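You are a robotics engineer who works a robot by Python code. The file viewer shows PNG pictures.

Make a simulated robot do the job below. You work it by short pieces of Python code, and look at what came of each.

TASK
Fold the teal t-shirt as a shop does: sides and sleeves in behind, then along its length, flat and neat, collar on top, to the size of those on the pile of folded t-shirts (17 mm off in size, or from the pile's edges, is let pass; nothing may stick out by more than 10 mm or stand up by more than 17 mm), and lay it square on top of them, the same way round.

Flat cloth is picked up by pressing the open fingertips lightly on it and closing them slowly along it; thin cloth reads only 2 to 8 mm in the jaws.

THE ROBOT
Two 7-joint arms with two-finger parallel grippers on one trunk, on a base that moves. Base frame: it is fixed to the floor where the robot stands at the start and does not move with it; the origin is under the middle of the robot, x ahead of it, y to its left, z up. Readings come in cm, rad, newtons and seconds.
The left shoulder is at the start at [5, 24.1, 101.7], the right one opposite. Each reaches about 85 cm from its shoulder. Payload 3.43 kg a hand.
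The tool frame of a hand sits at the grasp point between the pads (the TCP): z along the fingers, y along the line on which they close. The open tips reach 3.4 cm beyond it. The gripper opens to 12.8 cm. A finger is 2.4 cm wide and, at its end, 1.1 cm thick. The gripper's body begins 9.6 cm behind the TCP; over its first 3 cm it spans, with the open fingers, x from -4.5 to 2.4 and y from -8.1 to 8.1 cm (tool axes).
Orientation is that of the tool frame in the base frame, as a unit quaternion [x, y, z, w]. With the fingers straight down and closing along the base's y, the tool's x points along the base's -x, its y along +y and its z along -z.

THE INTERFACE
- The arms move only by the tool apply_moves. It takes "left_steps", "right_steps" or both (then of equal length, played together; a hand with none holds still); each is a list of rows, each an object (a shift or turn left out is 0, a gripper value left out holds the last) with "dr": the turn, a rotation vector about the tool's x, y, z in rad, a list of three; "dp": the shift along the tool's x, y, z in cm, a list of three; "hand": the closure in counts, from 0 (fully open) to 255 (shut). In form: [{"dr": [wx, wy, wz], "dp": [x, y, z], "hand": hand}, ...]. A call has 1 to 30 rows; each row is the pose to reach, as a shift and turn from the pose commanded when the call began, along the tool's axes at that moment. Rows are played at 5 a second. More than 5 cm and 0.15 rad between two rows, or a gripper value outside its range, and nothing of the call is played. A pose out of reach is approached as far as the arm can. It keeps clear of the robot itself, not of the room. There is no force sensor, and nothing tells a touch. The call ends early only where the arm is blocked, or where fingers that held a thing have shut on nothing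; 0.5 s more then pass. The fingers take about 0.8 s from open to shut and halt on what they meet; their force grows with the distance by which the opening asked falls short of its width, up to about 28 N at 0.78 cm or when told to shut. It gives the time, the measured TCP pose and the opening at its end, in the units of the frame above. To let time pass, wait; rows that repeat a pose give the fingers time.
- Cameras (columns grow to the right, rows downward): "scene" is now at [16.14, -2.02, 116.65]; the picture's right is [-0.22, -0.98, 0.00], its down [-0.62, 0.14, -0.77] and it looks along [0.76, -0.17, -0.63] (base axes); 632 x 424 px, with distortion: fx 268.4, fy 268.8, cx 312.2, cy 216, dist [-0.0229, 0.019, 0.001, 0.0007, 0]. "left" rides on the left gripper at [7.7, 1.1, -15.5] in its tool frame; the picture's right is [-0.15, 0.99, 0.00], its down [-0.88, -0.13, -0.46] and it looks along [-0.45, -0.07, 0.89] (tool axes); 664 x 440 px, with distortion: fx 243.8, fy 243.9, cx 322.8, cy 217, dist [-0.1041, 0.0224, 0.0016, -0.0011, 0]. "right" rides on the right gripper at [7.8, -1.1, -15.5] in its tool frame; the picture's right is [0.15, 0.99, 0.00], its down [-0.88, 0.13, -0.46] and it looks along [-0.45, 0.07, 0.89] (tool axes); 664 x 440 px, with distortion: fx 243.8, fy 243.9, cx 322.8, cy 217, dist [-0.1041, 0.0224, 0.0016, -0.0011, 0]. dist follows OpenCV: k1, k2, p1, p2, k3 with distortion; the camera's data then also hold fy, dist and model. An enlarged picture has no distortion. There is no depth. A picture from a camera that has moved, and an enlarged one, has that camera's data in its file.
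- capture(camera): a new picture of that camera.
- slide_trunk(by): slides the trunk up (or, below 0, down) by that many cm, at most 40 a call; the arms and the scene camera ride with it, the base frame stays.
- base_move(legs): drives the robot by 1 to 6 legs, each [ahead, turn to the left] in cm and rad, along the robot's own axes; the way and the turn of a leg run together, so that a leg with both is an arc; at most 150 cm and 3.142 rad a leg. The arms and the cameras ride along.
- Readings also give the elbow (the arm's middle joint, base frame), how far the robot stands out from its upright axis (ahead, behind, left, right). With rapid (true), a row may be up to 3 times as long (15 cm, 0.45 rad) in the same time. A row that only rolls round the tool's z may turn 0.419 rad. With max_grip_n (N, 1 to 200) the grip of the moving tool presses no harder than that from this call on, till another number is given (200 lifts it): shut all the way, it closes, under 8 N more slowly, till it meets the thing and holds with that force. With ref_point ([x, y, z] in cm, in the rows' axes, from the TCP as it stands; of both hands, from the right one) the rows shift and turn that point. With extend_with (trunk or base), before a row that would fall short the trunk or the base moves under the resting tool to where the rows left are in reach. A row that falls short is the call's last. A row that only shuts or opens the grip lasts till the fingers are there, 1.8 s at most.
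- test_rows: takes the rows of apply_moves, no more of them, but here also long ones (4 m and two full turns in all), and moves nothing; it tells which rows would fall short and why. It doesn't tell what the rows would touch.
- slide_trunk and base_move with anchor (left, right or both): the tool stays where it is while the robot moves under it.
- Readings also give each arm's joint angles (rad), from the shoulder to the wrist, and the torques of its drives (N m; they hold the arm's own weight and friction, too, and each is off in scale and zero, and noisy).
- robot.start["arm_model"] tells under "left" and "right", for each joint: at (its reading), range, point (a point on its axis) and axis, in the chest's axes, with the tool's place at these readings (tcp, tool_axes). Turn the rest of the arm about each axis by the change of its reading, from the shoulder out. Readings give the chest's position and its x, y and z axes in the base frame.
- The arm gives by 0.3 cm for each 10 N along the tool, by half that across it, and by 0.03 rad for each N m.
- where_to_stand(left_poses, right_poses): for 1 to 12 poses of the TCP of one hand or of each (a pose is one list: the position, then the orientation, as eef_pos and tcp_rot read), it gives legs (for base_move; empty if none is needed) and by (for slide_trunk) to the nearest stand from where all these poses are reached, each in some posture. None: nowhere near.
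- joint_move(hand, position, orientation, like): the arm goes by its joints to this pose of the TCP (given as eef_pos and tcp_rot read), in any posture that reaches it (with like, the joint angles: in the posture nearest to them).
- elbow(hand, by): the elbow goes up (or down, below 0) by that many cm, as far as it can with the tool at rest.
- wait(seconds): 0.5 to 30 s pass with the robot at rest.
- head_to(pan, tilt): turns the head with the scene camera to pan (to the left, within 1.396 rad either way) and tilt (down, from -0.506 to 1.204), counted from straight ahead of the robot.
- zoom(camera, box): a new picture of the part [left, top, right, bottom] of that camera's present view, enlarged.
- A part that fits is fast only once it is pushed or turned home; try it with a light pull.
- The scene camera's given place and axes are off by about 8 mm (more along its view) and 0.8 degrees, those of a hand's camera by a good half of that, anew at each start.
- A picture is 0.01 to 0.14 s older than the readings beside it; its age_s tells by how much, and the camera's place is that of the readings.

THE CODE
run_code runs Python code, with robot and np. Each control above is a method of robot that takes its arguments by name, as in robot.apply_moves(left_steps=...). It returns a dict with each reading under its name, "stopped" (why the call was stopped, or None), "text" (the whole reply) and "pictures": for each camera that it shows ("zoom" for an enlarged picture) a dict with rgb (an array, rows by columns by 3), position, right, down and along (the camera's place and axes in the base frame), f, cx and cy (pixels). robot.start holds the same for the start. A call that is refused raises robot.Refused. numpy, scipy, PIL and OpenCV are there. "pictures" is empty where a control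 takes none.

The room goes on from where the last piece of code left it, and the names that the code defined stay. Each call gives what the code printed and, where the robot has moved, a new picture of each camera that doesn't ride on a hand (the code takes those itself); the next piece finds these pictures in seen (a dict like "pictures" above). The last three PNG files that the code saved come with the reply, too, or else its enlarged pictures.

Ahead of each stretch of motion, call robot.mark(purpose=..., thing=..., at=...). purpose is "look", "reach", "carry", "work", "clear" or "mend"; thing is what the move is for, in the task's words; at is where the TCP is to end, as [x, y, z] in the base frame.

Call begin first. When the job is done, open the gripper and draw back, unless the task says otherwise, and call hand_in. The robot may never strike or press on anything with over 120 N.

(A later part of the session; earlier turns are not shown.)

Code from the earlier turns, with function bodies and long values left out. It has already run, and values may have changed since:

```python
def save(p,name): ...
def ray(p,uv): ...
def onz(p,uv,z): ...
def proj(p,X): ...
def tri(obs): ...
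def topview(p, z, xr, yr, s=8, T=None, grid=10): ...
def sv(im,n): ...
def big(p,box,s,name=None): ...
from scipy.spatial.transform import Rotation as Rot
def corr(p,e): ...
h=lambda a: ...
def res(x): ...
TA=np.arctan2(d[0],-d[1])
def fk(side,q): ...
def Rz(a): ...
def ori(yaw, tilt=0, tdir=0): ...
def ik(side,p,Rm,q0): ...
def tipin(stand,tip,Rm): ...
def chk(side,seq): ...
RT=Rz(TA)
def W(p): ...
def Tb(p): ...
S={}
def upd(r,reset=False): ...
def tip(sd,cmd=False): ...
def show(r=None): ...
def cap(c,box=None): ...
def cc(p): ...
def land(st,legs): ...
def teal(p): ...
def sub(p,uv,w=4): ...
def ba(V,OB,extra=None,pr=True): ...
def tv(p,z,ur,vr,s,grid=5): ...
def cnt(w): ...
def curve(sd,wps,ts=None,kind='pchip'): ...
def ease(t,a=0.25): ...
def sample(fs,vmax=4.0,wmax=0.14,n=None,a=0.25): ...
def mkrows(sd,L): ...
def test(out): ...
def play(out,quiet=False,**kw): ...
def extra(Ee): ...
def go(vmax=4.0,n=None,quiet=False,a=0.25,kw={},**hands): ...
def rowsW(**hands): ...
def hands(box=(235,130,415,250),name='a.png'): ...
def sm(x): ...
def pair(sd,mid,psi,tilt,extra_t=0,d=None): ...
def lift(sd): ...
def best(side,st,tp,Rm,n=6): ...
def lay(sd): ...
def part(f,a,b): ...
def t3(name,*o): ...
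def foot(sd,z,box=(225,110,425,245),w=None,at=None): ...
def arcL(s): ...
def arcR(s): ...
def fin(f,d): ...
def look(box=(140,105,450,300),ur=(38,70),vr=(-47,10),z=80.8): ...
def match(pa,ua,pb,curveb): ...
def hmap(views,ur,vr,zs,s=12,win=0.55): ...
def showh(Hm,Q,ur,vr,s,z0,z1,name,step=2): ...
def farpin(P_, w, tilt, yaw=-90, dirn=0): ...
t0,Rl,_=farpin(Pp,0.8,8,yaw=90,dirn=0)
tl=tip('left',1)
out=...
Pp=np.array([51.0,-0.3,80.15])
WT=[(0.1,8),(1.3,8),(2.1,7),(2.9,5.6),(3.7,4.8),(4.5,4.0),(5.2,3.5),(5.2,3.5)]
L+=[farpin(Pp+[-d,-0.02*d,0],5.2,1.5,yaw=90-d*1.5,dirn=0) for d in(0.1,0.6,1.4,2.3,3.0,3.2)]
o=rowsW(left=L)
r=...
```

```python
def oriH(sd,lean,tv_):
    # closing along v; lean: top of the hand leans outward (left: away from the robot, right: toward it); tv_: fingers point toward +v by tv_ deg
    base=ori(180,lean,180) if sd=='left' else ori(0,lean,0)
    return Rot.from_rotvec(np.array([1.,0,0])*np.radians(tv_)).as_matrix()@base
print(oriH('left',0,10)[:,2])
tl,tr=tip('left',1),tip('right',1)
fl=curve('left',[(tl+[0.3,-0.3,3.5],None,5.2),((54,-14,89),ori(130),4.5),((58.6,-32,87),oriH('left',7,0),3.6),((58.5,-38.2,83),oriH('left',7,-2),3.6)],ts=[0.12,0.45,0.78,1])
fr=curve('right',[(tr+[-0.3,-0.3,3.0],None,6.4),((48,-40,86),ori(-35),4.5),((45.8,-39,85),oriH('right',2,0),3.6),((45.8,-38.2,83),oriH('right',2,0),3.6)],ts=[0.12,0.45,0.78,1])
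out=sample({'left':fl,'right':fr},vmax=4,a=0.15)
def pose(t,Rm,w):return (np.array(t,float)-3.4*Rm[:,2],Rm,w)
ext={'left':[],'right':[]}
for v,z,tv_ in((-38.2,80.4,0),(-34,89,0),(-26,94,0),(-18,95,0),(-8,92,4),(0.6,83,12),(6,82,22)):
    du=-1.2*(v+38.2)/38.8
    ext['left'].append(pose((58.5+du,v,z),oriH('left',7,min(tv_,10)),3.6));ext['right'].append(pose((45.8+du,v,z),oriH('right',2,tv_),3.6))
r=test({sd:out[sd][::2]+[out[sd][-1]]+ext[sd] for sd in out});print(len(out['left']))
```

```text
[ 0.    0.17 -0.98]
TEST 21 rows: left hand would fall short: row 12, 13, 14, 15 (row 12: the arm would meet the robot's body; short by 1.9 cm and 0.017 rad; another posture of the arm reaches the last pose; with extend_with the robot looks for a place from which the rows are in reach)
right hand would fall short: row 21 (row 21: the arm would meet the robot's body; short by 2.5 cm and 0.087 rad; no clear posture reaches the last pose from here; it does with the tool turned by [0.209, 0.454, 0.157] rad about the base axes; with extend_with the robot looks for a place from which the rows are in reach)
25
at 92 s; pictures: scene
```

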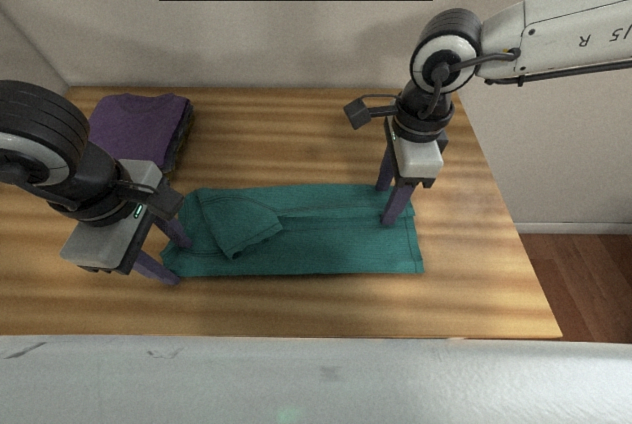

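```python
def tq(Lp,Rp):
    r=robot.test_rows(left_steps=mkrows('left',[pose(*x) for x in Lp]),right_steps=mkrows('right',[pose(*x) for x in Rp]));return r['text'][:420]
up_l=(tl+[0.3,-0.3,4],S['cleft'][1],4);up_r=(tr+[0,0,4],S['cright'][1],4)
mid_l=((54,-14,89),ori(130),4);mid_r=((48,-42,86),ori(-35),4)
for nm,lean,v,rv,tv_ in(('right away',7,-38.2,-58,0),('lean0 right away',0,-38.2,-58,0),('lean12',12,-38.2,-38.2,0),('v-36',7,-36,-36,0),('tilt-3',7,-38.2,-38.2,-4)):
    print(nm,tq([up_l,mid_l,((58.5,-30,87),oriH('left',lean,0),4),((58.5,v,80.5),oriH('left',lean,tv_),4)],[up_r,mid_r,((45.8,rv,85),oriH('right',2,0),4),((45.8,rv,80.5),oriH('right',2,0),4)]))
```

```text
right away left hand would fall short: row 4 (row 4: the arm would meet the robot's body; short by 3.1 cm and 0.0 rad; no clear posture reaches the last pose from here; with extend_with the robot looks for a place from which the rows are in reach)
lean0 right away left hand would fall short: row 4 (row 4: the arm would meet the robot's body; short by 1.5 cm and 0.0 rad; no clear posture reaches the last pose from here; with extend_with the robot looks for a place from which the rows are in reach)
lean12 left hand would fall short: row 4 (row 4: the arm would meet the robot's body; short by 4.7 cm and 0.0 rad; no clear posture reaches the last pose from here; it does with the tool turned by [-0.471, -0.192, 0.105] rad about the base axes; with extend_with the robot looks for a place from which the rows are in reach)
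v-36 left hand would fall short: row 4 (row 4: the arm would meet the robot's body; short by 0.4 cm and 0.0 rad; no clear posture reaches the last pose from here; it does with the base 20.0 cm ahead and 0.0 to the left; with extend_with the robot looks for a place from which the rows are in reach)
tilt-3 left hand would fall short: row 4 (row 4: the arm would meet the robot's body; short by 0.9 cm and 0.0 rad; no clear posture reaches the last pose from here; with extend_with the robot looks for a place from which the rows are in reach)
at 92 s; pictures: scene
```

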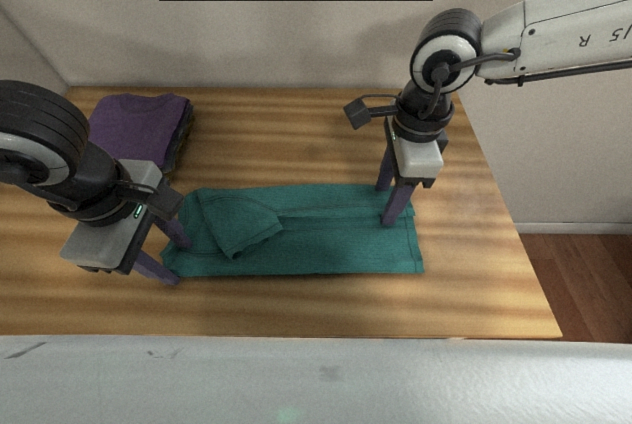

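```python
for nm,ln,lr in(('a',7,2),('b',6,0),('c',8,-2)):
    Lp=[up_l,mid_l,((57.7,-26,87),oriH('left',ln,0),4)];Rp=[up_r,mid_r,((45,-36,85),oriH('right',lr,0),4)]
    for v,z in((-34.2,80.4),(-31,88),(-24,93.5),(-14,95),(-8,93)):
        du=-1.2*(v+34.2)/38.8
        Lp.append(((57.7+du,v,z),oriH('left',ln,0),4));Rp.append(((45+du,v,z),oriH('right',lr,0),4))
    print(nm,tq(Lp,Rp))
def wp(t,Rm):
    p=np.array(t,float)-3.4*Rm[:,2];return list(W(p))+list(Rot.from_matrix(RT@Rm).as_quat())
print(robot.where_to_stand(left_poses=[wp((56.5,4.6,82),oriH('left',7,0)),wp((56.5,10,82),oriH('left',7,0)),wp((56.8,-13,82),oriH('left',7,0))],right_poses=[wp((43.8,4.6,82),oriH('right',2,0)),wp((43.8,10,82),oriH('right',2,0)),wp((44,-13,82),oriH('right',2,0))])['text'])
```

```text
a every row is in reach
b every row is in reach
c every row is in reach
legs: [[0.0, -1.571], [-22.5, 0.0], [0.0, 1.309]]
by: 0.0
at 92 s; pictures: scene
```

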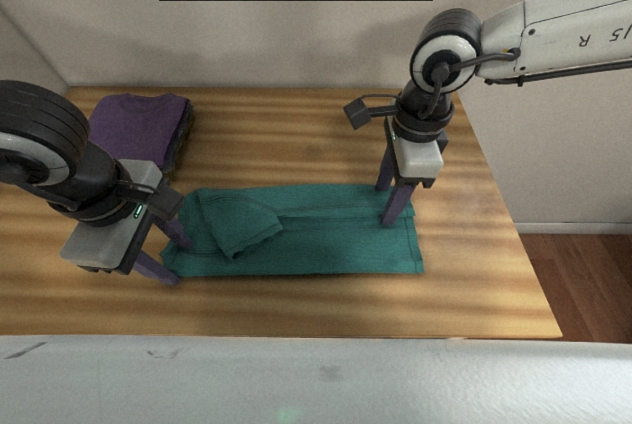

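```python
def stand():
    x,y,hd=S['r']['robot x, y, heading'];b=Tb([x,y,0]);return b[0],b[1],np.degrees(hd-TA)
def virt(st,t,Rm,w=4,dz=0):
    u0,v0,h0=stand();Q=Rz(np.radians(h0-st[2]))
    return Q@(np.array(t,float)-[st[0],st[1],0])+[u0,v0,-dz],Q@Rm,w
def tv2(st,Lp,Rp,preL=[],preR=[],dz=0,n=330):
    r=robot.test_rows(left_steps=mkrows('left',[pose(*x) for x in preL]+[pose(*virt(st,*x,dz=dz)) for x in Lp]),right_steps=mkrows('right',[pose(*x) for x in preR]+[pose(*virt(st,*x,dz=dz)) for x in Rp]))
    return ' | '.join(l[:n//2] for l in r['text'].split('\n'))
preL=[up_l,mid_l,((57,-14,95),oriH('left',7,0),4)];preR=[up_r,mid_r,((44.4,-16,95),oriH('right',2,0),4)]
for st in((15.7,-21.4,15),(15.7,-21.4,22),(15.7,-21.4,30),(13,-22,25)):
  for ln,lr in((7,2),(12,4)):
    P_=[(-14,95,0),(-4,92,0),(4.6,82.5,0),(10,82,8),(0,87,0),(-13,81.5,0)]
    Lp=[((57.7-1.2*(v+34.2)/38.8,v,z),oriH('left',ln,t)) for v,z,t in P_];Rp=[((45-1.2*(v+34.2)/38.8,v,z),oriH('right',lr,t)) for v,z,t in P_]
    print(st,ln,lr,tv2(st,Lp,Rp,preL,preR))
```

```text
(15.7, -21.4, 15) 7 2 right hand would fall short: row 6, 7, 8 (row 6: the arm would meet the robot's body; short by 1.9 cm and 0.0 rad; another posture of the arm reaches the last pose; 
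(15.7, -21.4, 15) 12 4 right hand would fall short: row 6, 7, 8 (row 6: the arm would meet the robot's body; short by 2.1 cm and 0.0 rad; another posture of the arm reaches the last pose; 
(15.7, -21.4, 22) 7 2 every row is in reach
(15.7, -21.4, 22) 12 4 every row is in reach
(15.7, -21.4, 30) 7 2 left hand would fall short: row 4 (row 4: the arm would meet the robot's body; short by 2.2 cm and 0.052 rad; no clear posture reaches the last pose from here; it do
(15.7, -21.4, 30) 12 4 left hand would fall short: row 4, 5, 9 (row 4: the arm would meet the robot's body; short by 3.3 cm and 0.087 rad; no clear posture reaches the last pose from here;
(13, -22, 25) 7 2 every row is in reach
(13, -22, 25) 12 4 left hand would fall short: row 4 (row 4: the arm would meet the robot's body; short by 1.9 cm and 0.052 rad; no clear posture reaches the last pose from here; it do
at 92 s; pictures: scene
```

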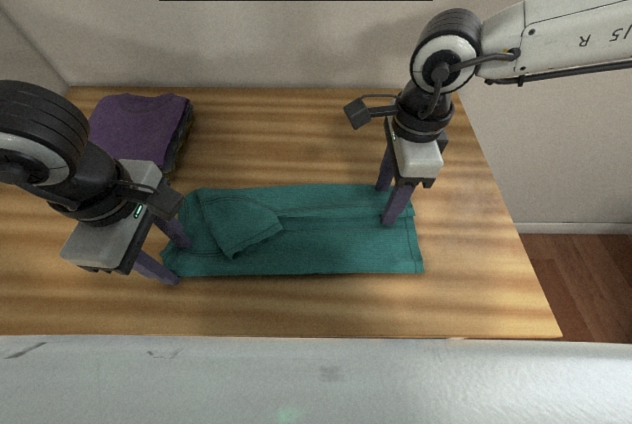

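```python
def pairC(sd,mid,psi,tilt,lean,d=12.7):
    e=np.array([np.cos(np.radians(psi)),np.sin(np.radians(psi)),0])
    base=ori(180+psi,lean,psi+180) if sd=='left' else ori(psi,lean,psi)
    Rm=Rot.from_rotvec(Rz(np.radians(psi-90))@np.array([0,-1.,0])*np.radians(tilt)).as_matrix()@base
    return np.array(mid,float)+(1 if sd=='left' else -1)*d/2*e,Rm
for st in((15.7,-21.4,22),(15.7,-21.4,30),(15.7,-21.4,38),(16,-16,25)):
  for tl_,dz in(((45,50,60),0),((55,60,70),0),((45,50,60),8)):
    P_=[((52,-9,95),0,0),((58,-3,106),40,15),((70,8,109),80,35),((85,13.9,108.5),90,tl_[0]),((75,13.9,100),90,tl_[1]),((62.5,13.9,87.5),90,tl_[2]),((56,13.9,92),90,tl_[2]-15)]
    Lp=[pairC('left',m,ps,t,4.5) for m,ps,t in P_];Rp=[pairC('right',m,ps,t,4.5) for m,ps,t in P_]
    print(st,tl_,dz,tv2(st,Lp,Rp,preL,preR,dz=dz))
```

```text
(15.7, -21.4, 22) (45, 50, 60) 0 right hand would fall short: row 6, 7, 8, 9 (row 6: joint 7 at its end (1 is at the shoulder); short by 1.1 cm and 0.052 rad; no clear posture reaches the last pose 
(15.7, -21.4, 22) (55, 60, 70) 0 right hand would fall short: row 6, 7, 8, 9, 10 (row 6: joint 7 at its end (1 is at the shoulder); short by 1.1 cm and 0.052 rad; no clear posture reaches the last p
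(15.7, -21.4, 22) (45, 50, 60) 8 right hand would fall short: row 7, 8, 9, 10 (row 7: joint 7 at its end (1 is at the shoulder); short by 12.6 cm and 0.209 rad; no clear posture reaches the last pos
(15.7, -21.4, 30) (45, 50, 60) 0 left hand would fall short: row 7 (row 7: the arm is stretched; short by 4.7 cm and 0.087 rad; another posture of the arm reaches the last pose; with extend_with the | right hand would fall short: row 7, 8 (row 7: joint 7 at its end (1 is at the shoulder); short by 14.8 cm and 0.244 rad; another posture of the arm reaches the last 
(15.7, -21.4, 30) (55, 60, 70) 0 right hand would fall short: row 7, 8, 9 (row 7: joint 7 at its end (1 is at the shoulder); short by 13.5 cm and 0.401 rad; the last pose is in reach with the trunk 
(15.7, -21.4, 30) (45, 50, 60) 8 left hand would fall short: row 7 (row 7: the arm is stretched; short by 1.9 cm and 0.035 rad; another posture of the arm reaches the last pose; with extend_with the | right hand would fall short: row 7, 8 (row 7: joint 7 at its end (1 is at the shoulder); short by 8.9 cm and 0.157 rad; the last pose is in reach with the trunk move
(15.7, -21.4, 38) (45, 50, 60) 0 left hand would fall short: row 4, 5, 7, 8 (row 4: the arm would meet the robot's body; short by 4.2 cm and 0.122 rad; another posture of the arm reaches the last po | right hand would fall short: row 7, 8 (row 7: joint 7 at its end (1 is at the shoulder); short by 10.6 cm and 0.175 rad; another posture of the arm reaches the last 
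(15.7, -21.4, 38) (55, 60, 70) 0 left hand would fall short: row 4, 5, 7 (row 4: the arm would meet the robot's body; short by 4.2 cm and 0.122 rad; another posture of the arm reaches the last pose; | right hand would fall short: row 7 (row 7: joint 7 at its end (1 is at the shoulder); short by 6.9 cm and 0.192 rad; another posture of the arm reaches the last pose
(15.7, -21.4, 38) (45, 50, 60) 8 left hand would fall short: row 4, 5, 7, 8 (row 4: the arm would meet the robot's body; short by 2.1 cm and 0.052 rad; another posture of the arm reaches the last po | right hand would fall short: row 7 (row 7: joint 7 at its end (1 is at the shoulder); short by 4.7 cm and 0.07 rad; another posture of the arm reaches the last pose;
(16, -16, 25) (45, 50, 60) 0 right hand would fall short: row 7, 8 (row 7: joint 7 at its end (1 is at the shoulder); short by 14.3 cm and 0.244 rad; another posture of the arm reaches the last 
(16, -16, 25) (55, 60, 70) 0 right hand would fall short: row 7, 9 (row 7: joint 7 at its end (1 is at the shoulder); short by 11.4 cm and 0.314 rad; another posture of the arm reaches the last 
(16, -16, 25) (45, 50, 60) 8 right hand would fall short: row 7, 8 (row 7: joint 7 at its end (1 is at the shoulder); short by 7.9 cm and 0.122 rad; the last pose is in reach with the trunk move
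at 92 s; pictures: scene
```

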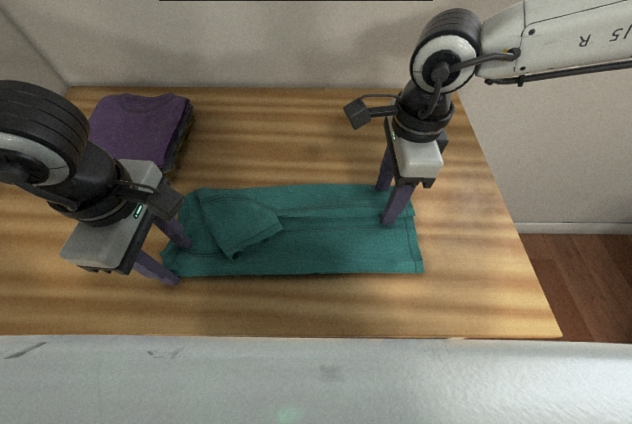

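```python
def oriH(sd,lean,tv_):
    base=ori(180,lean,180) if sd=='left' else ori(-180,lean,0)
    return Rot.from_rotvec(np.array([1.,0,0])*np.radians(tv_)).as_matrix()@base
def pairC(sd,mid,psi,tilt,lean,d=12.7):
    e=np.array([np.cos(np.radians(psi)),np.sin(np.radians(psi)),0])
    base=ori(180+psi,lean,psi+180) if sd=='left' else ori(psi-180,lean,psi)
    Rm=Rot.from_rotvec(Rz(np.radians(psi-90))@np.array([0,-1.,0])*np.radians(tilt)).as_matrix()@base
    return np.array(mid,float)+(1 if sd=='left' else -1)*d/2*e,Rm
mid_r=((48,-42,86),ori(-145),4)
for ln,lr in((7,7),(8,10),(6,12)):
    Lp=[up_l,mid_l,((57.7,-26,87),oriH('left',ln,0),4)];Rp=[up_r,mid_r,((45,-36,85),oriH('right',lr,0),4)]
    for v,z in((-34.2,80.4),(-31,88),(-24,93.5),(-14,95),(-10,94)):
        du=-1.2*(v+34.2)/38.8
        Lp.append(((57.7+du,v,z),oriH('left',ln,0),4));Rp.append(((45+du,v,z),oriH('right',lr,0),4))
    print('first',ln,lr,tq(Lp,Rp))
    preL=[up_l,mid_l,((57,-14,95),oriH('left',ln,0),4)];preR=[up_r,mid_r,((44.4,-16,95),oriH('right',lr,0),4)]
    for st in((15.7,-21.4,22),(13.5,-22,25)):
        P_=[(-10,94,0),(-4,92,0),(4.6,82.5,0),(10,82,8),(0,87,0),(-13,81.5,0)]
        Lp=[((57.7-1.2*(v+34.2)/38.8,v,z),oriH('left',ln,t)) for v,z,t in P_];Rp=[((45-1.2*(v+34.2)/38.8,v,z),oriH('right',lr,t)) for v,z,t in P_]
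        print(' second',st,tv2(st,Lp,Rp,preL,preR))
for st in((15.7,-21.4,22),(15.7,-21.4,30),(16,-14,22)):
  for tl_,ln in(((55,60,65),7),((65,65,65),7),((55,60,65),10)):
    P_=[((52,-9,95),0,0),((58,-3,106),40,15),((70,8,109),80,40),((84,13.9,108.5),90,tl_[0]),((75,13.9,100),90,tl_[1]),((62.5,13.9,87.5),90,tl_[2]),((58,13.9,92),90,tl_[2]-15)]
    Lp=[pairC('left',m,ps,t,ln) for m,ps,t in P_];Rp=[pairC('right',m,ps,t,ln) for m,ps,t in P_]
    print(st,tl_,ln,tv2(st,Lp,Rp,preL,preR,n=240))
```

```text
first 7 7 every row is in reach
 second (15.7, -21.4, 22) every row is in reach
 second (13.5, -22, 25) every row is in reach
first 8 10 right hand would fall short: row 3 (row 3: joint 4 at its end (1 is at the shoulder); short by 0.6 cm and 0.052 rad; the last pose is in reach with the trunk moved by -5.0 cm; with extend_with the robot looks for a place from which the rows are in reach)
 second (15.7, -21.4, 22) every row is in reach
 second (13.5, -22, 25) every row is in reach
first 6 12 right hand would fall short: row 3, 4 (row 3: joint 4 at its end (1 is at the shoulder); short by 1.8 cm and 0.157 rad; the last pose is in reach with the trunk moved by -5.0 cm; with extend_with the robot looks for a place from which the rows are in reach)
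 second (15.7, -21.4, 22) right hand would fall short: row 7 (row 7: the arm would meet the robot's body; short by 1.3 cm and 0.035 rad; another posture of the arm reaches the last pose; with
 second (13.5, -22, 25) every row is in reach
(15.7, -21.4, 22) (55, 60, 65) 7 right hand would fall short: row 9 (row 9: the arm would meet the robot's body; short by 4.3 cm and 0.017 rad; the last 
(15.7, -21.4, 22) (65, 65, 65) 7 right hand would fall short: row 9 (row 9: the arm would meet the robot's body; short by 3.3 cm and 0.0 rad; the last po
(15.7, -21.4, 22) (55, 60, 65) 10 every row is in reach
(15.7, -21.4, 30) (55, 60, 65) 7 every row is in reach
(15.7, -21.4, 30) (65, 65, 65) 7 every row is in reach
(15.7, -21.4, 30) (55, 60, 65) 10 every row is in reach
(16, -14, 22) (55, 60, 65) 7 every row is in reach
(16, -14, 22) (65, 65, 65) 7 every row is in reach
(16, -14, 22) (55, 60, 65) 10 every row is in reach
at 92 s; pictures: scene
```

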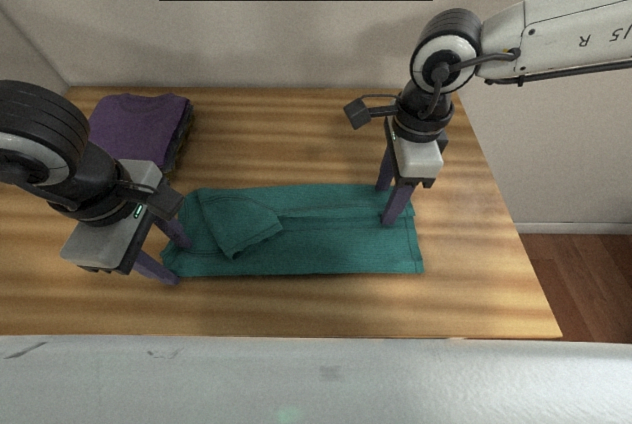

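```python
robot.mark(purpose='work',thing='teal t-shirt (slide it into reach of both hands)',at=list(W(tip('right',1)+[-0.8,4,3.4])))
tl,tr=tip('left',1),tip('right',1)
out=sample({'left':curve('left',[(tl+[-0.5,4.0,-0.05],)]),'right':curve('right',[(tr+[-0.9,4.0,0.1],)])},n=7)
r=test(out)
if 'every row' in r['text']:
    r=play(out);p,pl,pr=look(ur=(36,68),vr=(-44,13))
```

```text
TEST 7 rows: every row is in reach
t 93.8 stopped None stand [ 15.72 -21.4 ] 0.2 chest z 110.79 out [48.0, 28.0, 58.0, 43.0]
  left tip [44.21  3.72 80.38] cmd [44.16  3.9  80.18] w 5.18 elb [ 33.18  30.56 115.2 ] q [ 1.98  1.17 -2.17  2.44 -1.62  1.31 -0.43] tq [ 5.97 -2.25  3.18  0.09  0.07  0.64  0.03]
  right tip [ 55.8  -31.6   80.59] cmd [ 55.71 -31.5   80.35] w 6.39 elb [ 47.67 -57.8  119.  ] q [ 1.89  0.46 -2.06  1.87 -1.33  1.18 -0.29] tq [ 9.21 -1.95  4.16 -0.83  0.25 -0.33 -0.09]
at 94 s; pictures: scene, b.png, c.png, a.png
```

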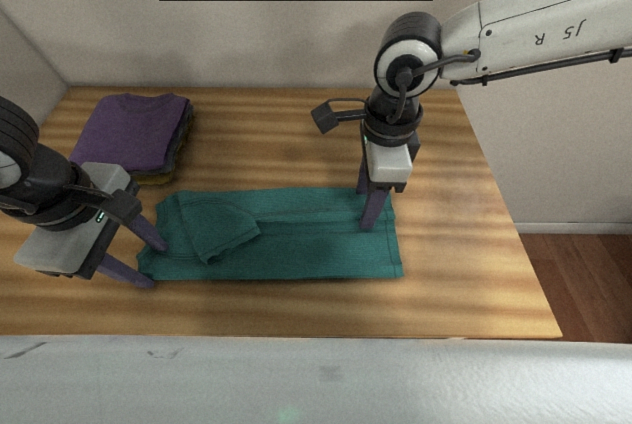

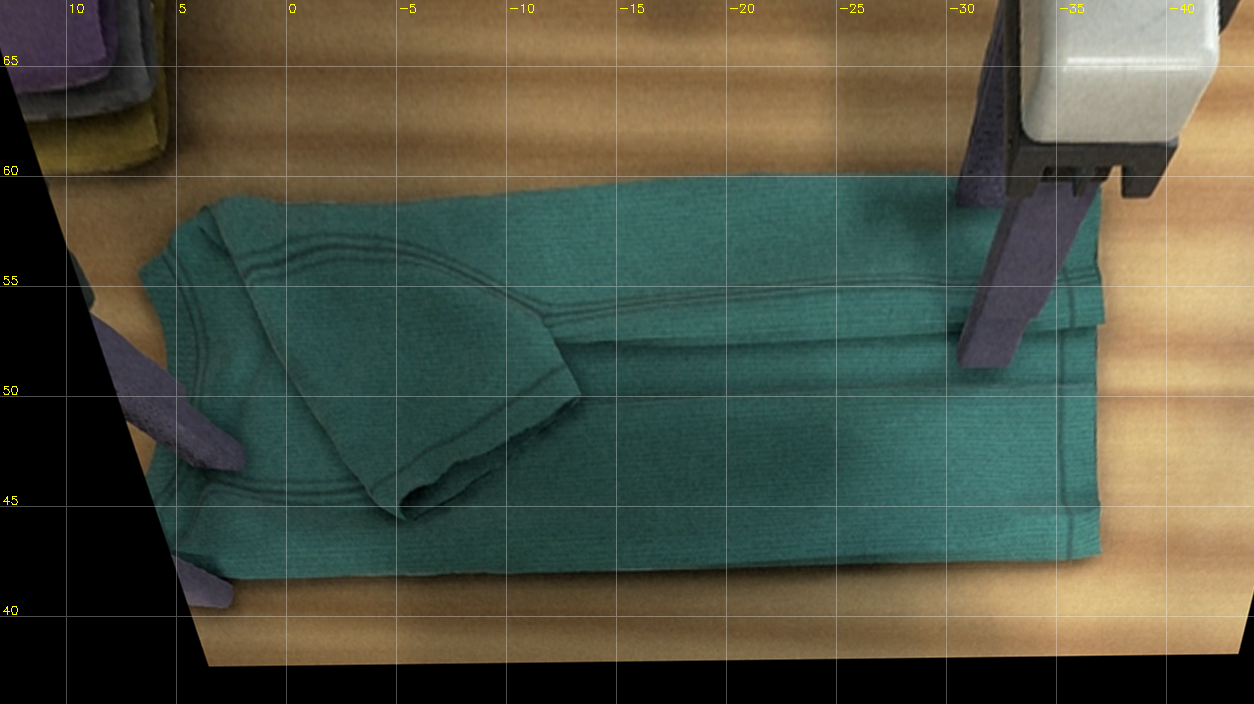

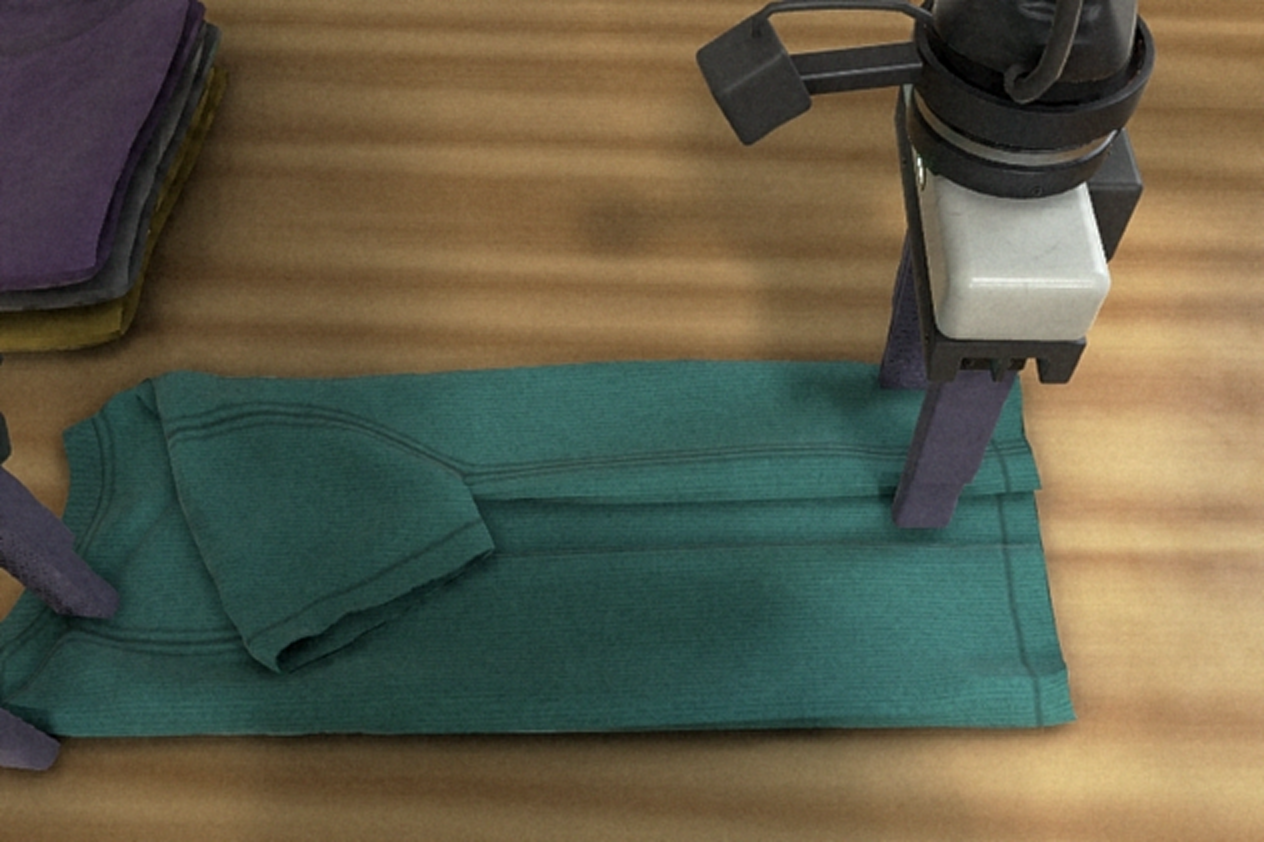

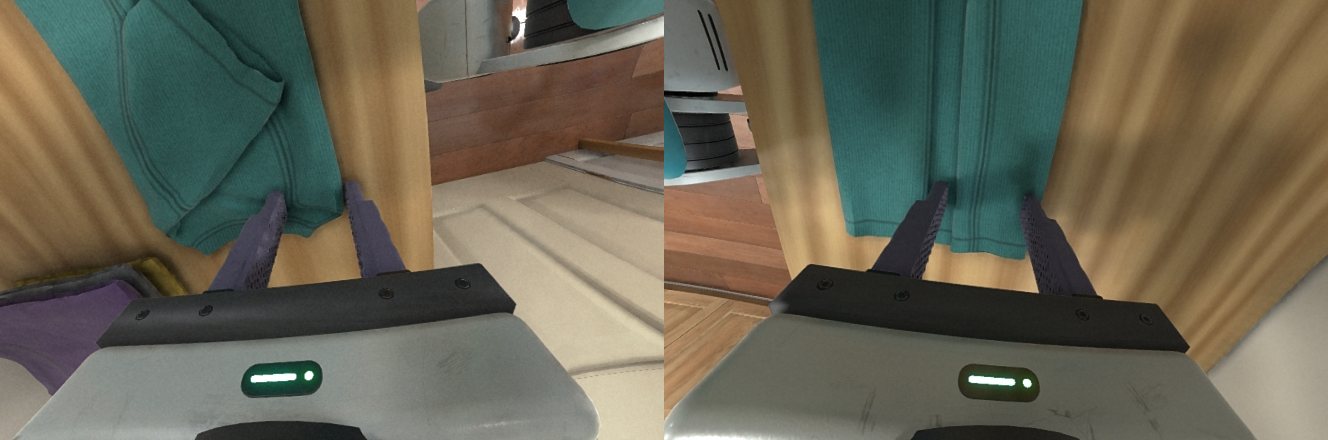

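```python
tl,tr=tip('left',1),tip('right',1)
fl=curve('left',[(tl+[0.8,-1.0,3.2],None,5.2),((52,-9,88),ori(120,2,180),4.5),((57.8,-26,87),oriH('left',7,0),3.6),((57.7,-34.5,82.8),oriH('left',7,0),3.6)],ts=[0.12,0.42,0.76,1])
fr=curve('right',[(tr+[-0.5,-0.5,3.0],None,6.4),((48.5,-36,85.5),ori(-145,2,0),4.5),((45.3,-35.3,84.5),oriH('right',7,0),3.6),((45.0,-34.5,82.8),oriH('right',7,0),3.6)],ts=[0.12,0.42,0.76,1])
out=sample({'left':fl,'right':fr},vmax=4,a=0.15);r=test(out)
if 'every row' in r['text']:
    robot.mark(purpose='reach',thing='teal t-shirt (hem, for the lengthwise fold)',at=list(W([45,-34.5,83.8])))
    r=play(out);sv(np.hstack([foot('left',80.6),foot('right',80.6)]),'a.png')
    p=cap('scene',(110,150,450,310));sv(tv(p,80.6,(36,68),(-44,13),22),'b.png')
```

```text
TEST 27 rows: every row is in reach
t 100.3 stopped None stand [ 15.72 -21.4 ] 0.2 chest z 110.84 out [55.0, 28.0, 30.0, 46.0]
  left tip [ 57.71 -34.53  82.86] cmd [ 57.7 -34.5  82.8] w 3.72 elb [ 48.77  -8.06 116.9 ] q [ 1.81 -0.29 -1.99  1.02 -0.99  1.34  1.17] tq [13.73  2.93  5.3  -2.45  0.16  0.15 -0.03]
  right tip [ 45.05 -34.46  82.83] cmd [ 45.  -34.5  82.8] w 3.6 elb [ 43.7  -60.04 125.4 ] q [ 2.17  0.54 -2.2   2.46 -1.58  1.03  1.8 ] tq [ 8.62 -1.61  3.91 -1.11 -0.12  0.13 -0.05]
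at 100 s; pictures: scene, a.png, b.png
```

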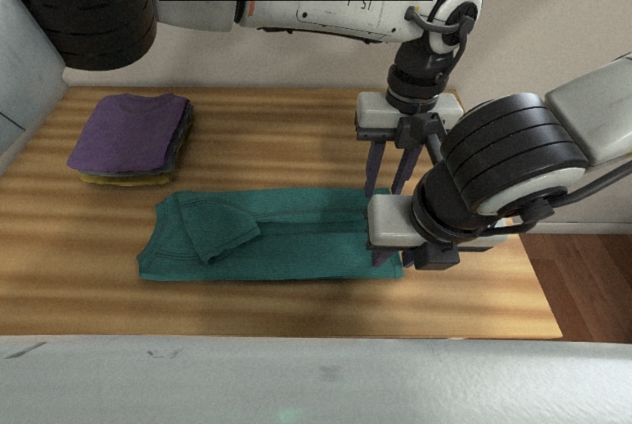

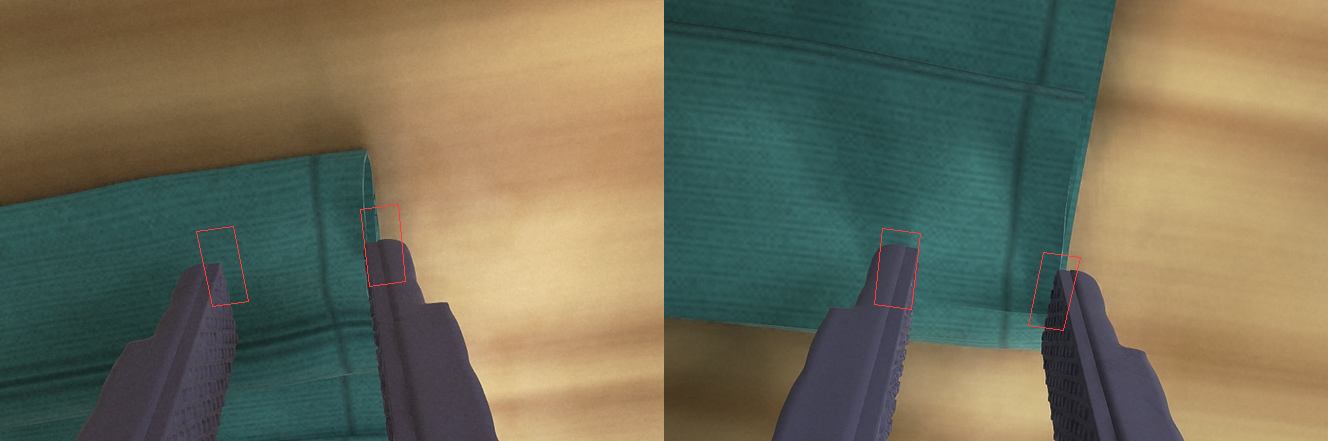

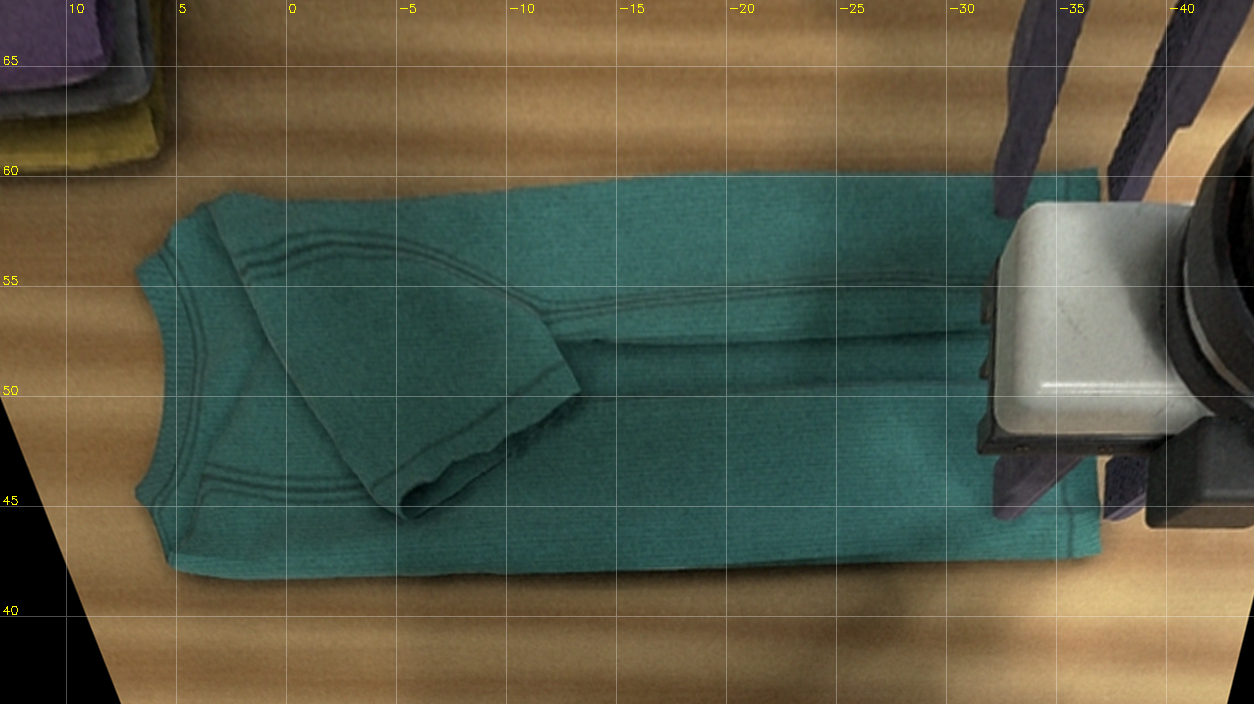

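```python
go(left=[((57.75,-34.2,80.42),)],right=[((45.05,-34.25,80.42),)],n=4)
ws=[3.1,2.6,2.1,1.6,1.1,0,0,0]
robot.mark(purpose='work',thing='teal t-shirt (pinch the hem)',at=list(W([45,-34.25,83.8])))
r=play(rowsW(left=[(None,None,w) for w in ws],right=[(None,None,w) for w in ws]))
Z=hands((225,110,425,245))
p=cap('scene',(110,150,450,310));sv(tv(p,80.3,(36,68),(-44,13),22),'b.png')
```

```text
t 101.9 stopped None stand [ 15.72 -21.4 ] 0.2 chest z 110.84 out [55.0, 28.0, 30.0, 45.0]
  left tip [ 57.76 -34.26  80.59] cmd [ 57.75 -34.2   80.42] w 3.63 elb [ 49.03  -7.96 115.7 ] q [ 1.77 -0.29 -2.01  1.02 -1.01  1.3   1.17] tq [11.91  1.53  4.4  -2.27  0.    0.01 -0.03]
  right tip [ 45.08 -34.21  80.56] cmd [ 45.05 -34.25  80.42] w 3.6 elb [ 45.07 -59.1  124.  ] q [ 2.1   0.5  -2.23  2.45 -1.68  1.01  1.87] tq [ 8.41 -1.95  3.14 -0.55  0.01 -0.02  0.  ]
t 110.2 stopped None stand [ 15.72 -21.4 ] 0.2 chest z 110.84 out [55.0, 28.0, 30.0, 45.0]
  left tip [ 57.75 -34.22  80.6 ] cmd [ 57.75 -34.2   80.42] w 0.4 elb [ 49.07  -7.87 115.7 ] q [ 1.77 -0.29 -2.01  1.03 -1.01  1.3   1.17] tq [12.25  1.64  4.56 -1.73  0.09  0.07 -0.02]
  right tip [ 45.12 -34.18  80.59] cmd [ 45.05 -34.25  80.42] w 0.47 elb [ 44.99 -59.28 123.9 ] q [ 2.1   0.51 -2.23  2.45 -1.69  1.01  1.87] tq [ 7.85 -2.06  2.84 -0.86 -0.09  0.27 -0.01]
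at 110 s; pictures: scene, a.png, b.png
```

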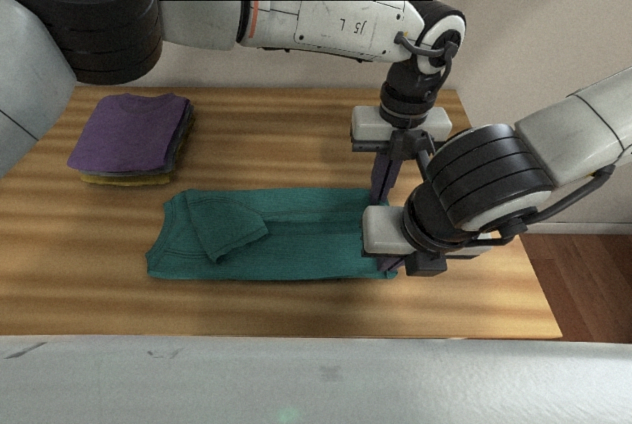

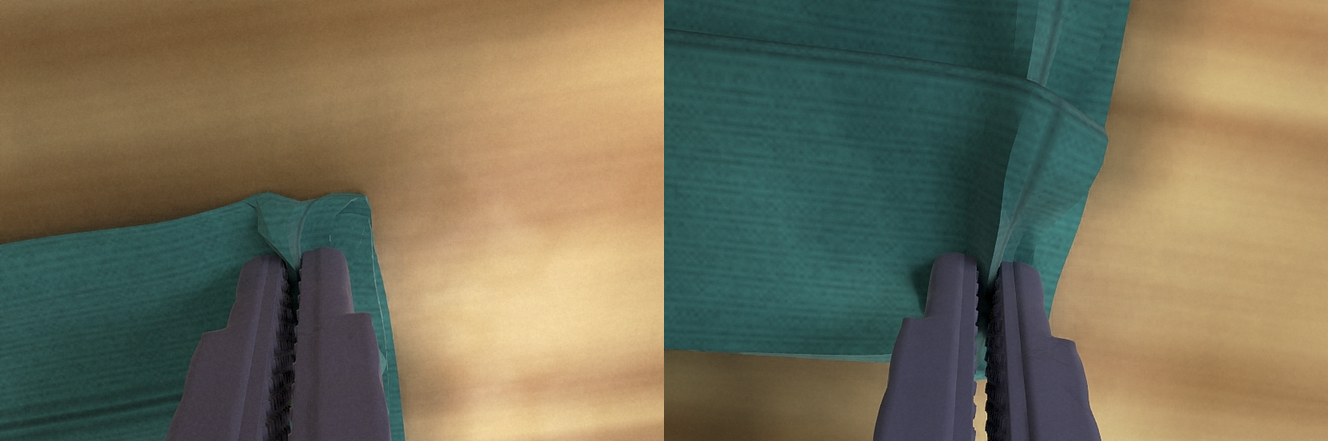

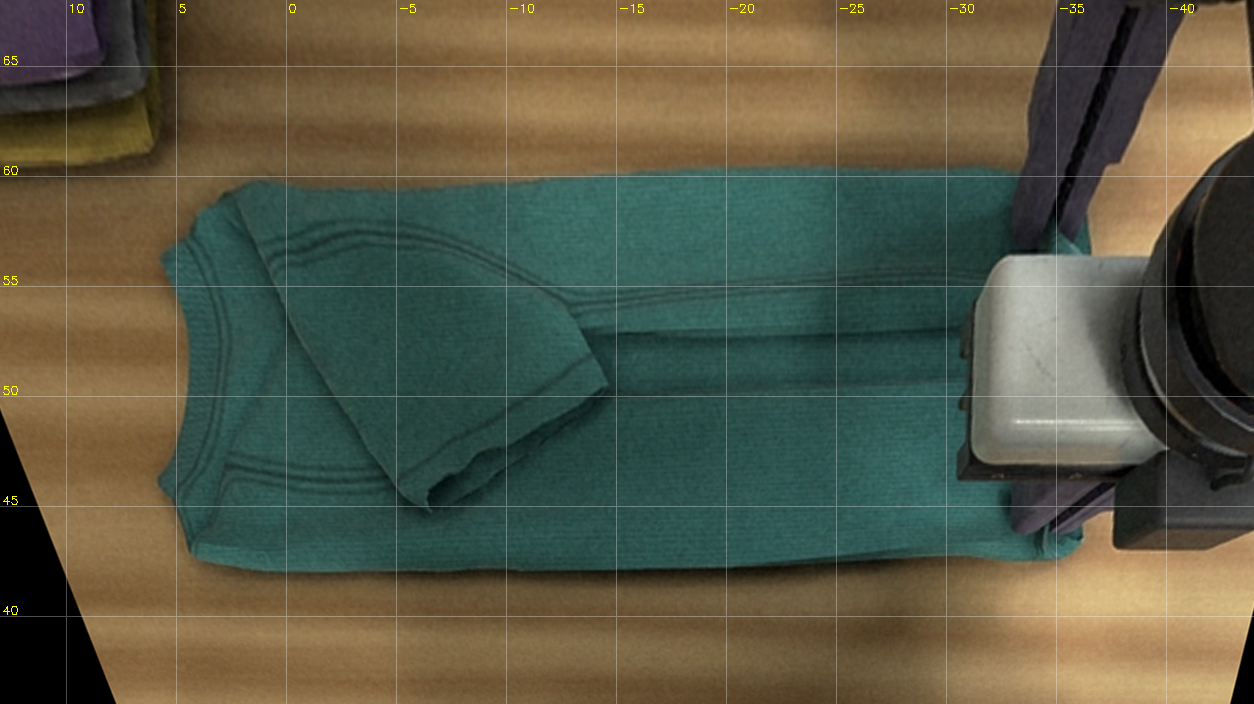

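```python
z=cap('scene',(362,248,412,288));big(z,(0,0,632,421),2,'a.png')
z=cap('left',(280,150,370,230));big(z,(0,0,664,440),2,'b.png')
z=cap('right',(290,20,410,230));big(z,(0,0,664,440),2,'c.png')
```

```text
at 110 s; pictures: a.png, b.png, c.png
```

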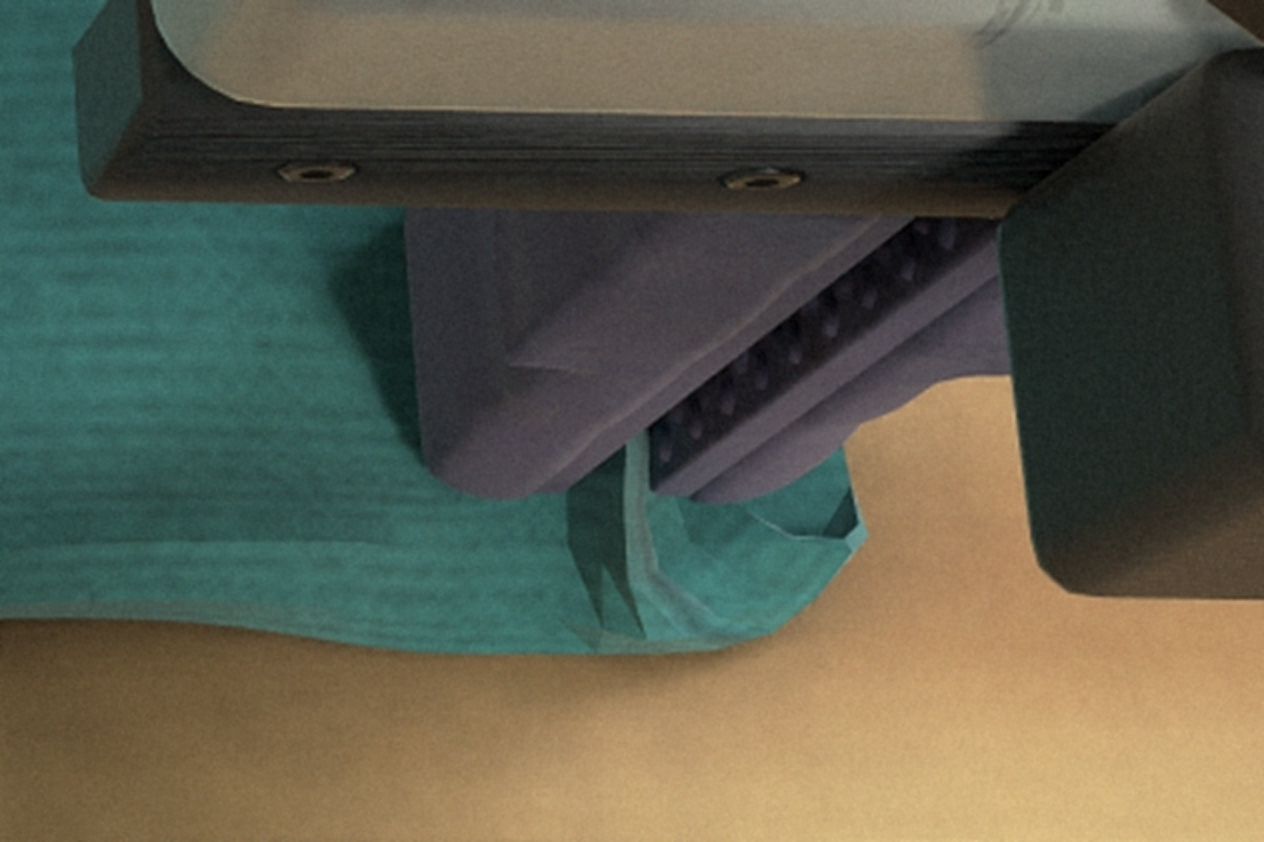

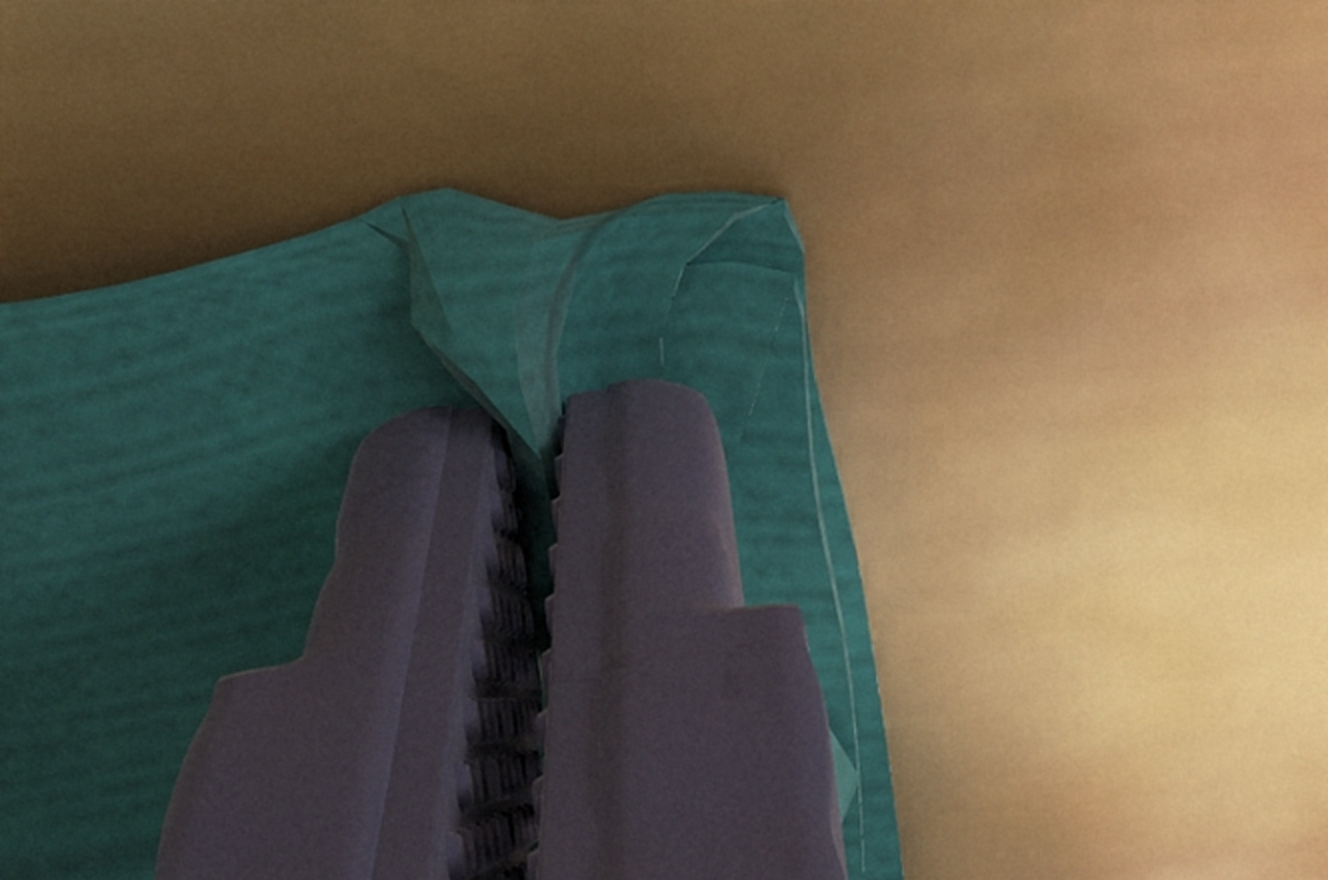

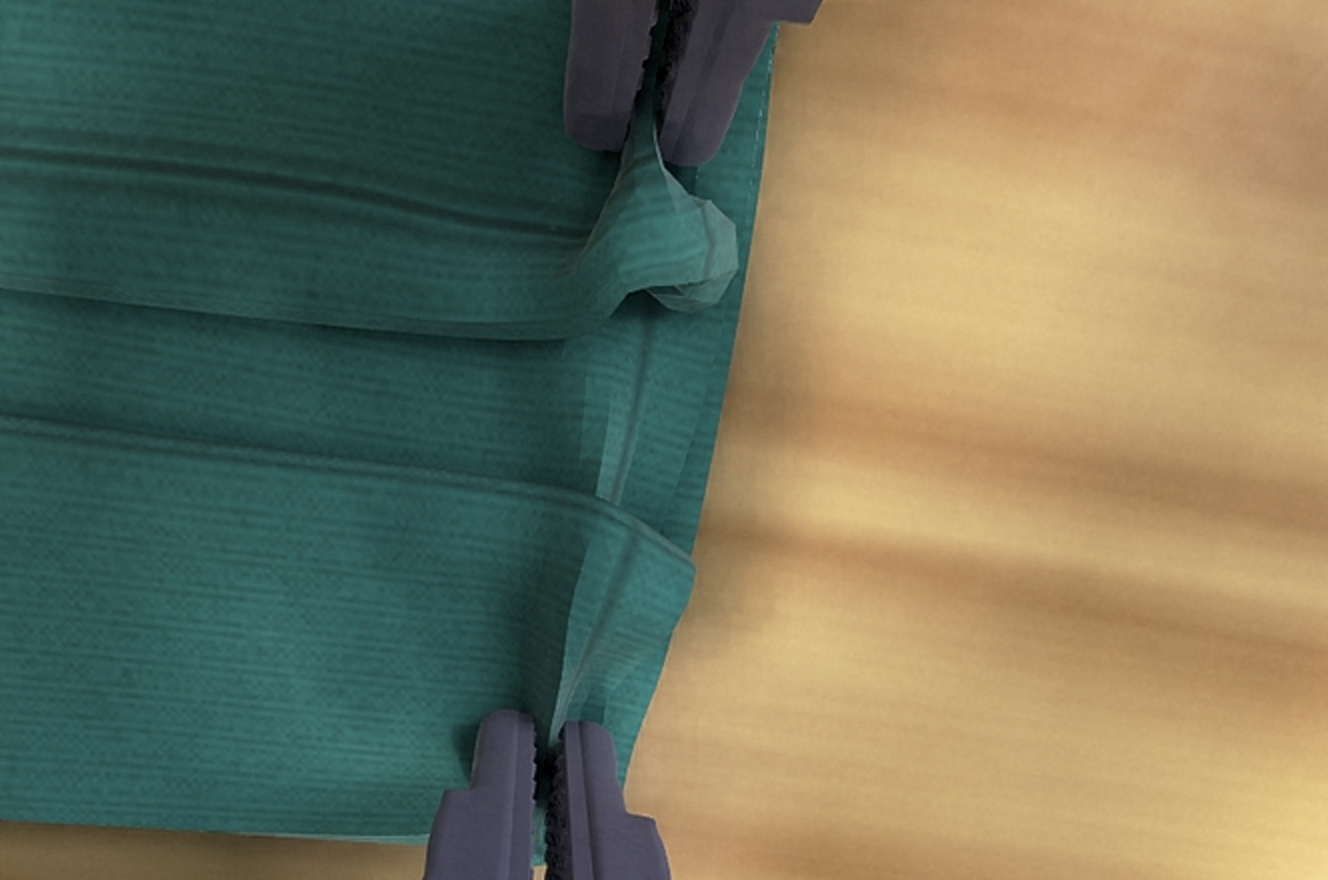

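```python
# path of the hem: half ellipse from v=-34.2 to the release point
tl,tr=tip('left',1),tip('right',1)
VE=4.2
def hemarc(sd,ve=VE,ze=82.6,H=13.0,du=-0.8,t0=None):
    t0=(tl if sd=='left' else tr)
    def f(s):
        th=np.pi*s;k=(1-np.cos(th))/2*0.75+0.25*s
        return np.array([t0[0]+du*k,t0[1]+(ve-t0[1])*k,t0[2]+(ze-t0[2])*k+H*np.sin(th)]),oriH(sd,7,0),0
    return f
robot.mark(purpose='work',thing='teal t-shirt (fold it along its length)',at=list(W([44.3,4.2,86])))
out=sample({sd:part(hemarc(sd),0,0.17) for sd in('left','right')},vmax=2.0);r=test(out)
if 'every row' in r['text']:
    r=play(out);Z=hands((200,0,470,260))
    p=cap('scene',(280,150,460,310));big(p,(0,0,632,421),2,'b.png')
```

```text
TEST 6 rows: every row is in reach
t 112.1 stopped None stand [ 15.72 -21.4 ] 0.2 chest z 110.72 out [55.0, 28.0, 30.0, 43.0]
  left tip [ 57.66 -30.59  87.3 ] cmd [ 57.67 -30.56  87.24] w 0.4 elb [ 48.93  -3.8  120.7 ] q [ 1.93 -0.15 -1.96  1.2  -0.94  1.36  1.18] tq [12.76  2.43  5.22 -3.01  0.11  0.04  0.  ]
  right tip [ 45.   -30.59  87.21] cmd [ 44.97 -30.61  87.24] w 0.47 elb [ 43.52 -57.36 127.7 ] q [ 2.24  0.45 -2.03  2.39 -1.36  1.09  1.78] tq [ 8.14 -1.13  4.08 -1.87 -0.18  0.13 -0.01]
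at 112 s; pictures: scene, a.png, b.png
```

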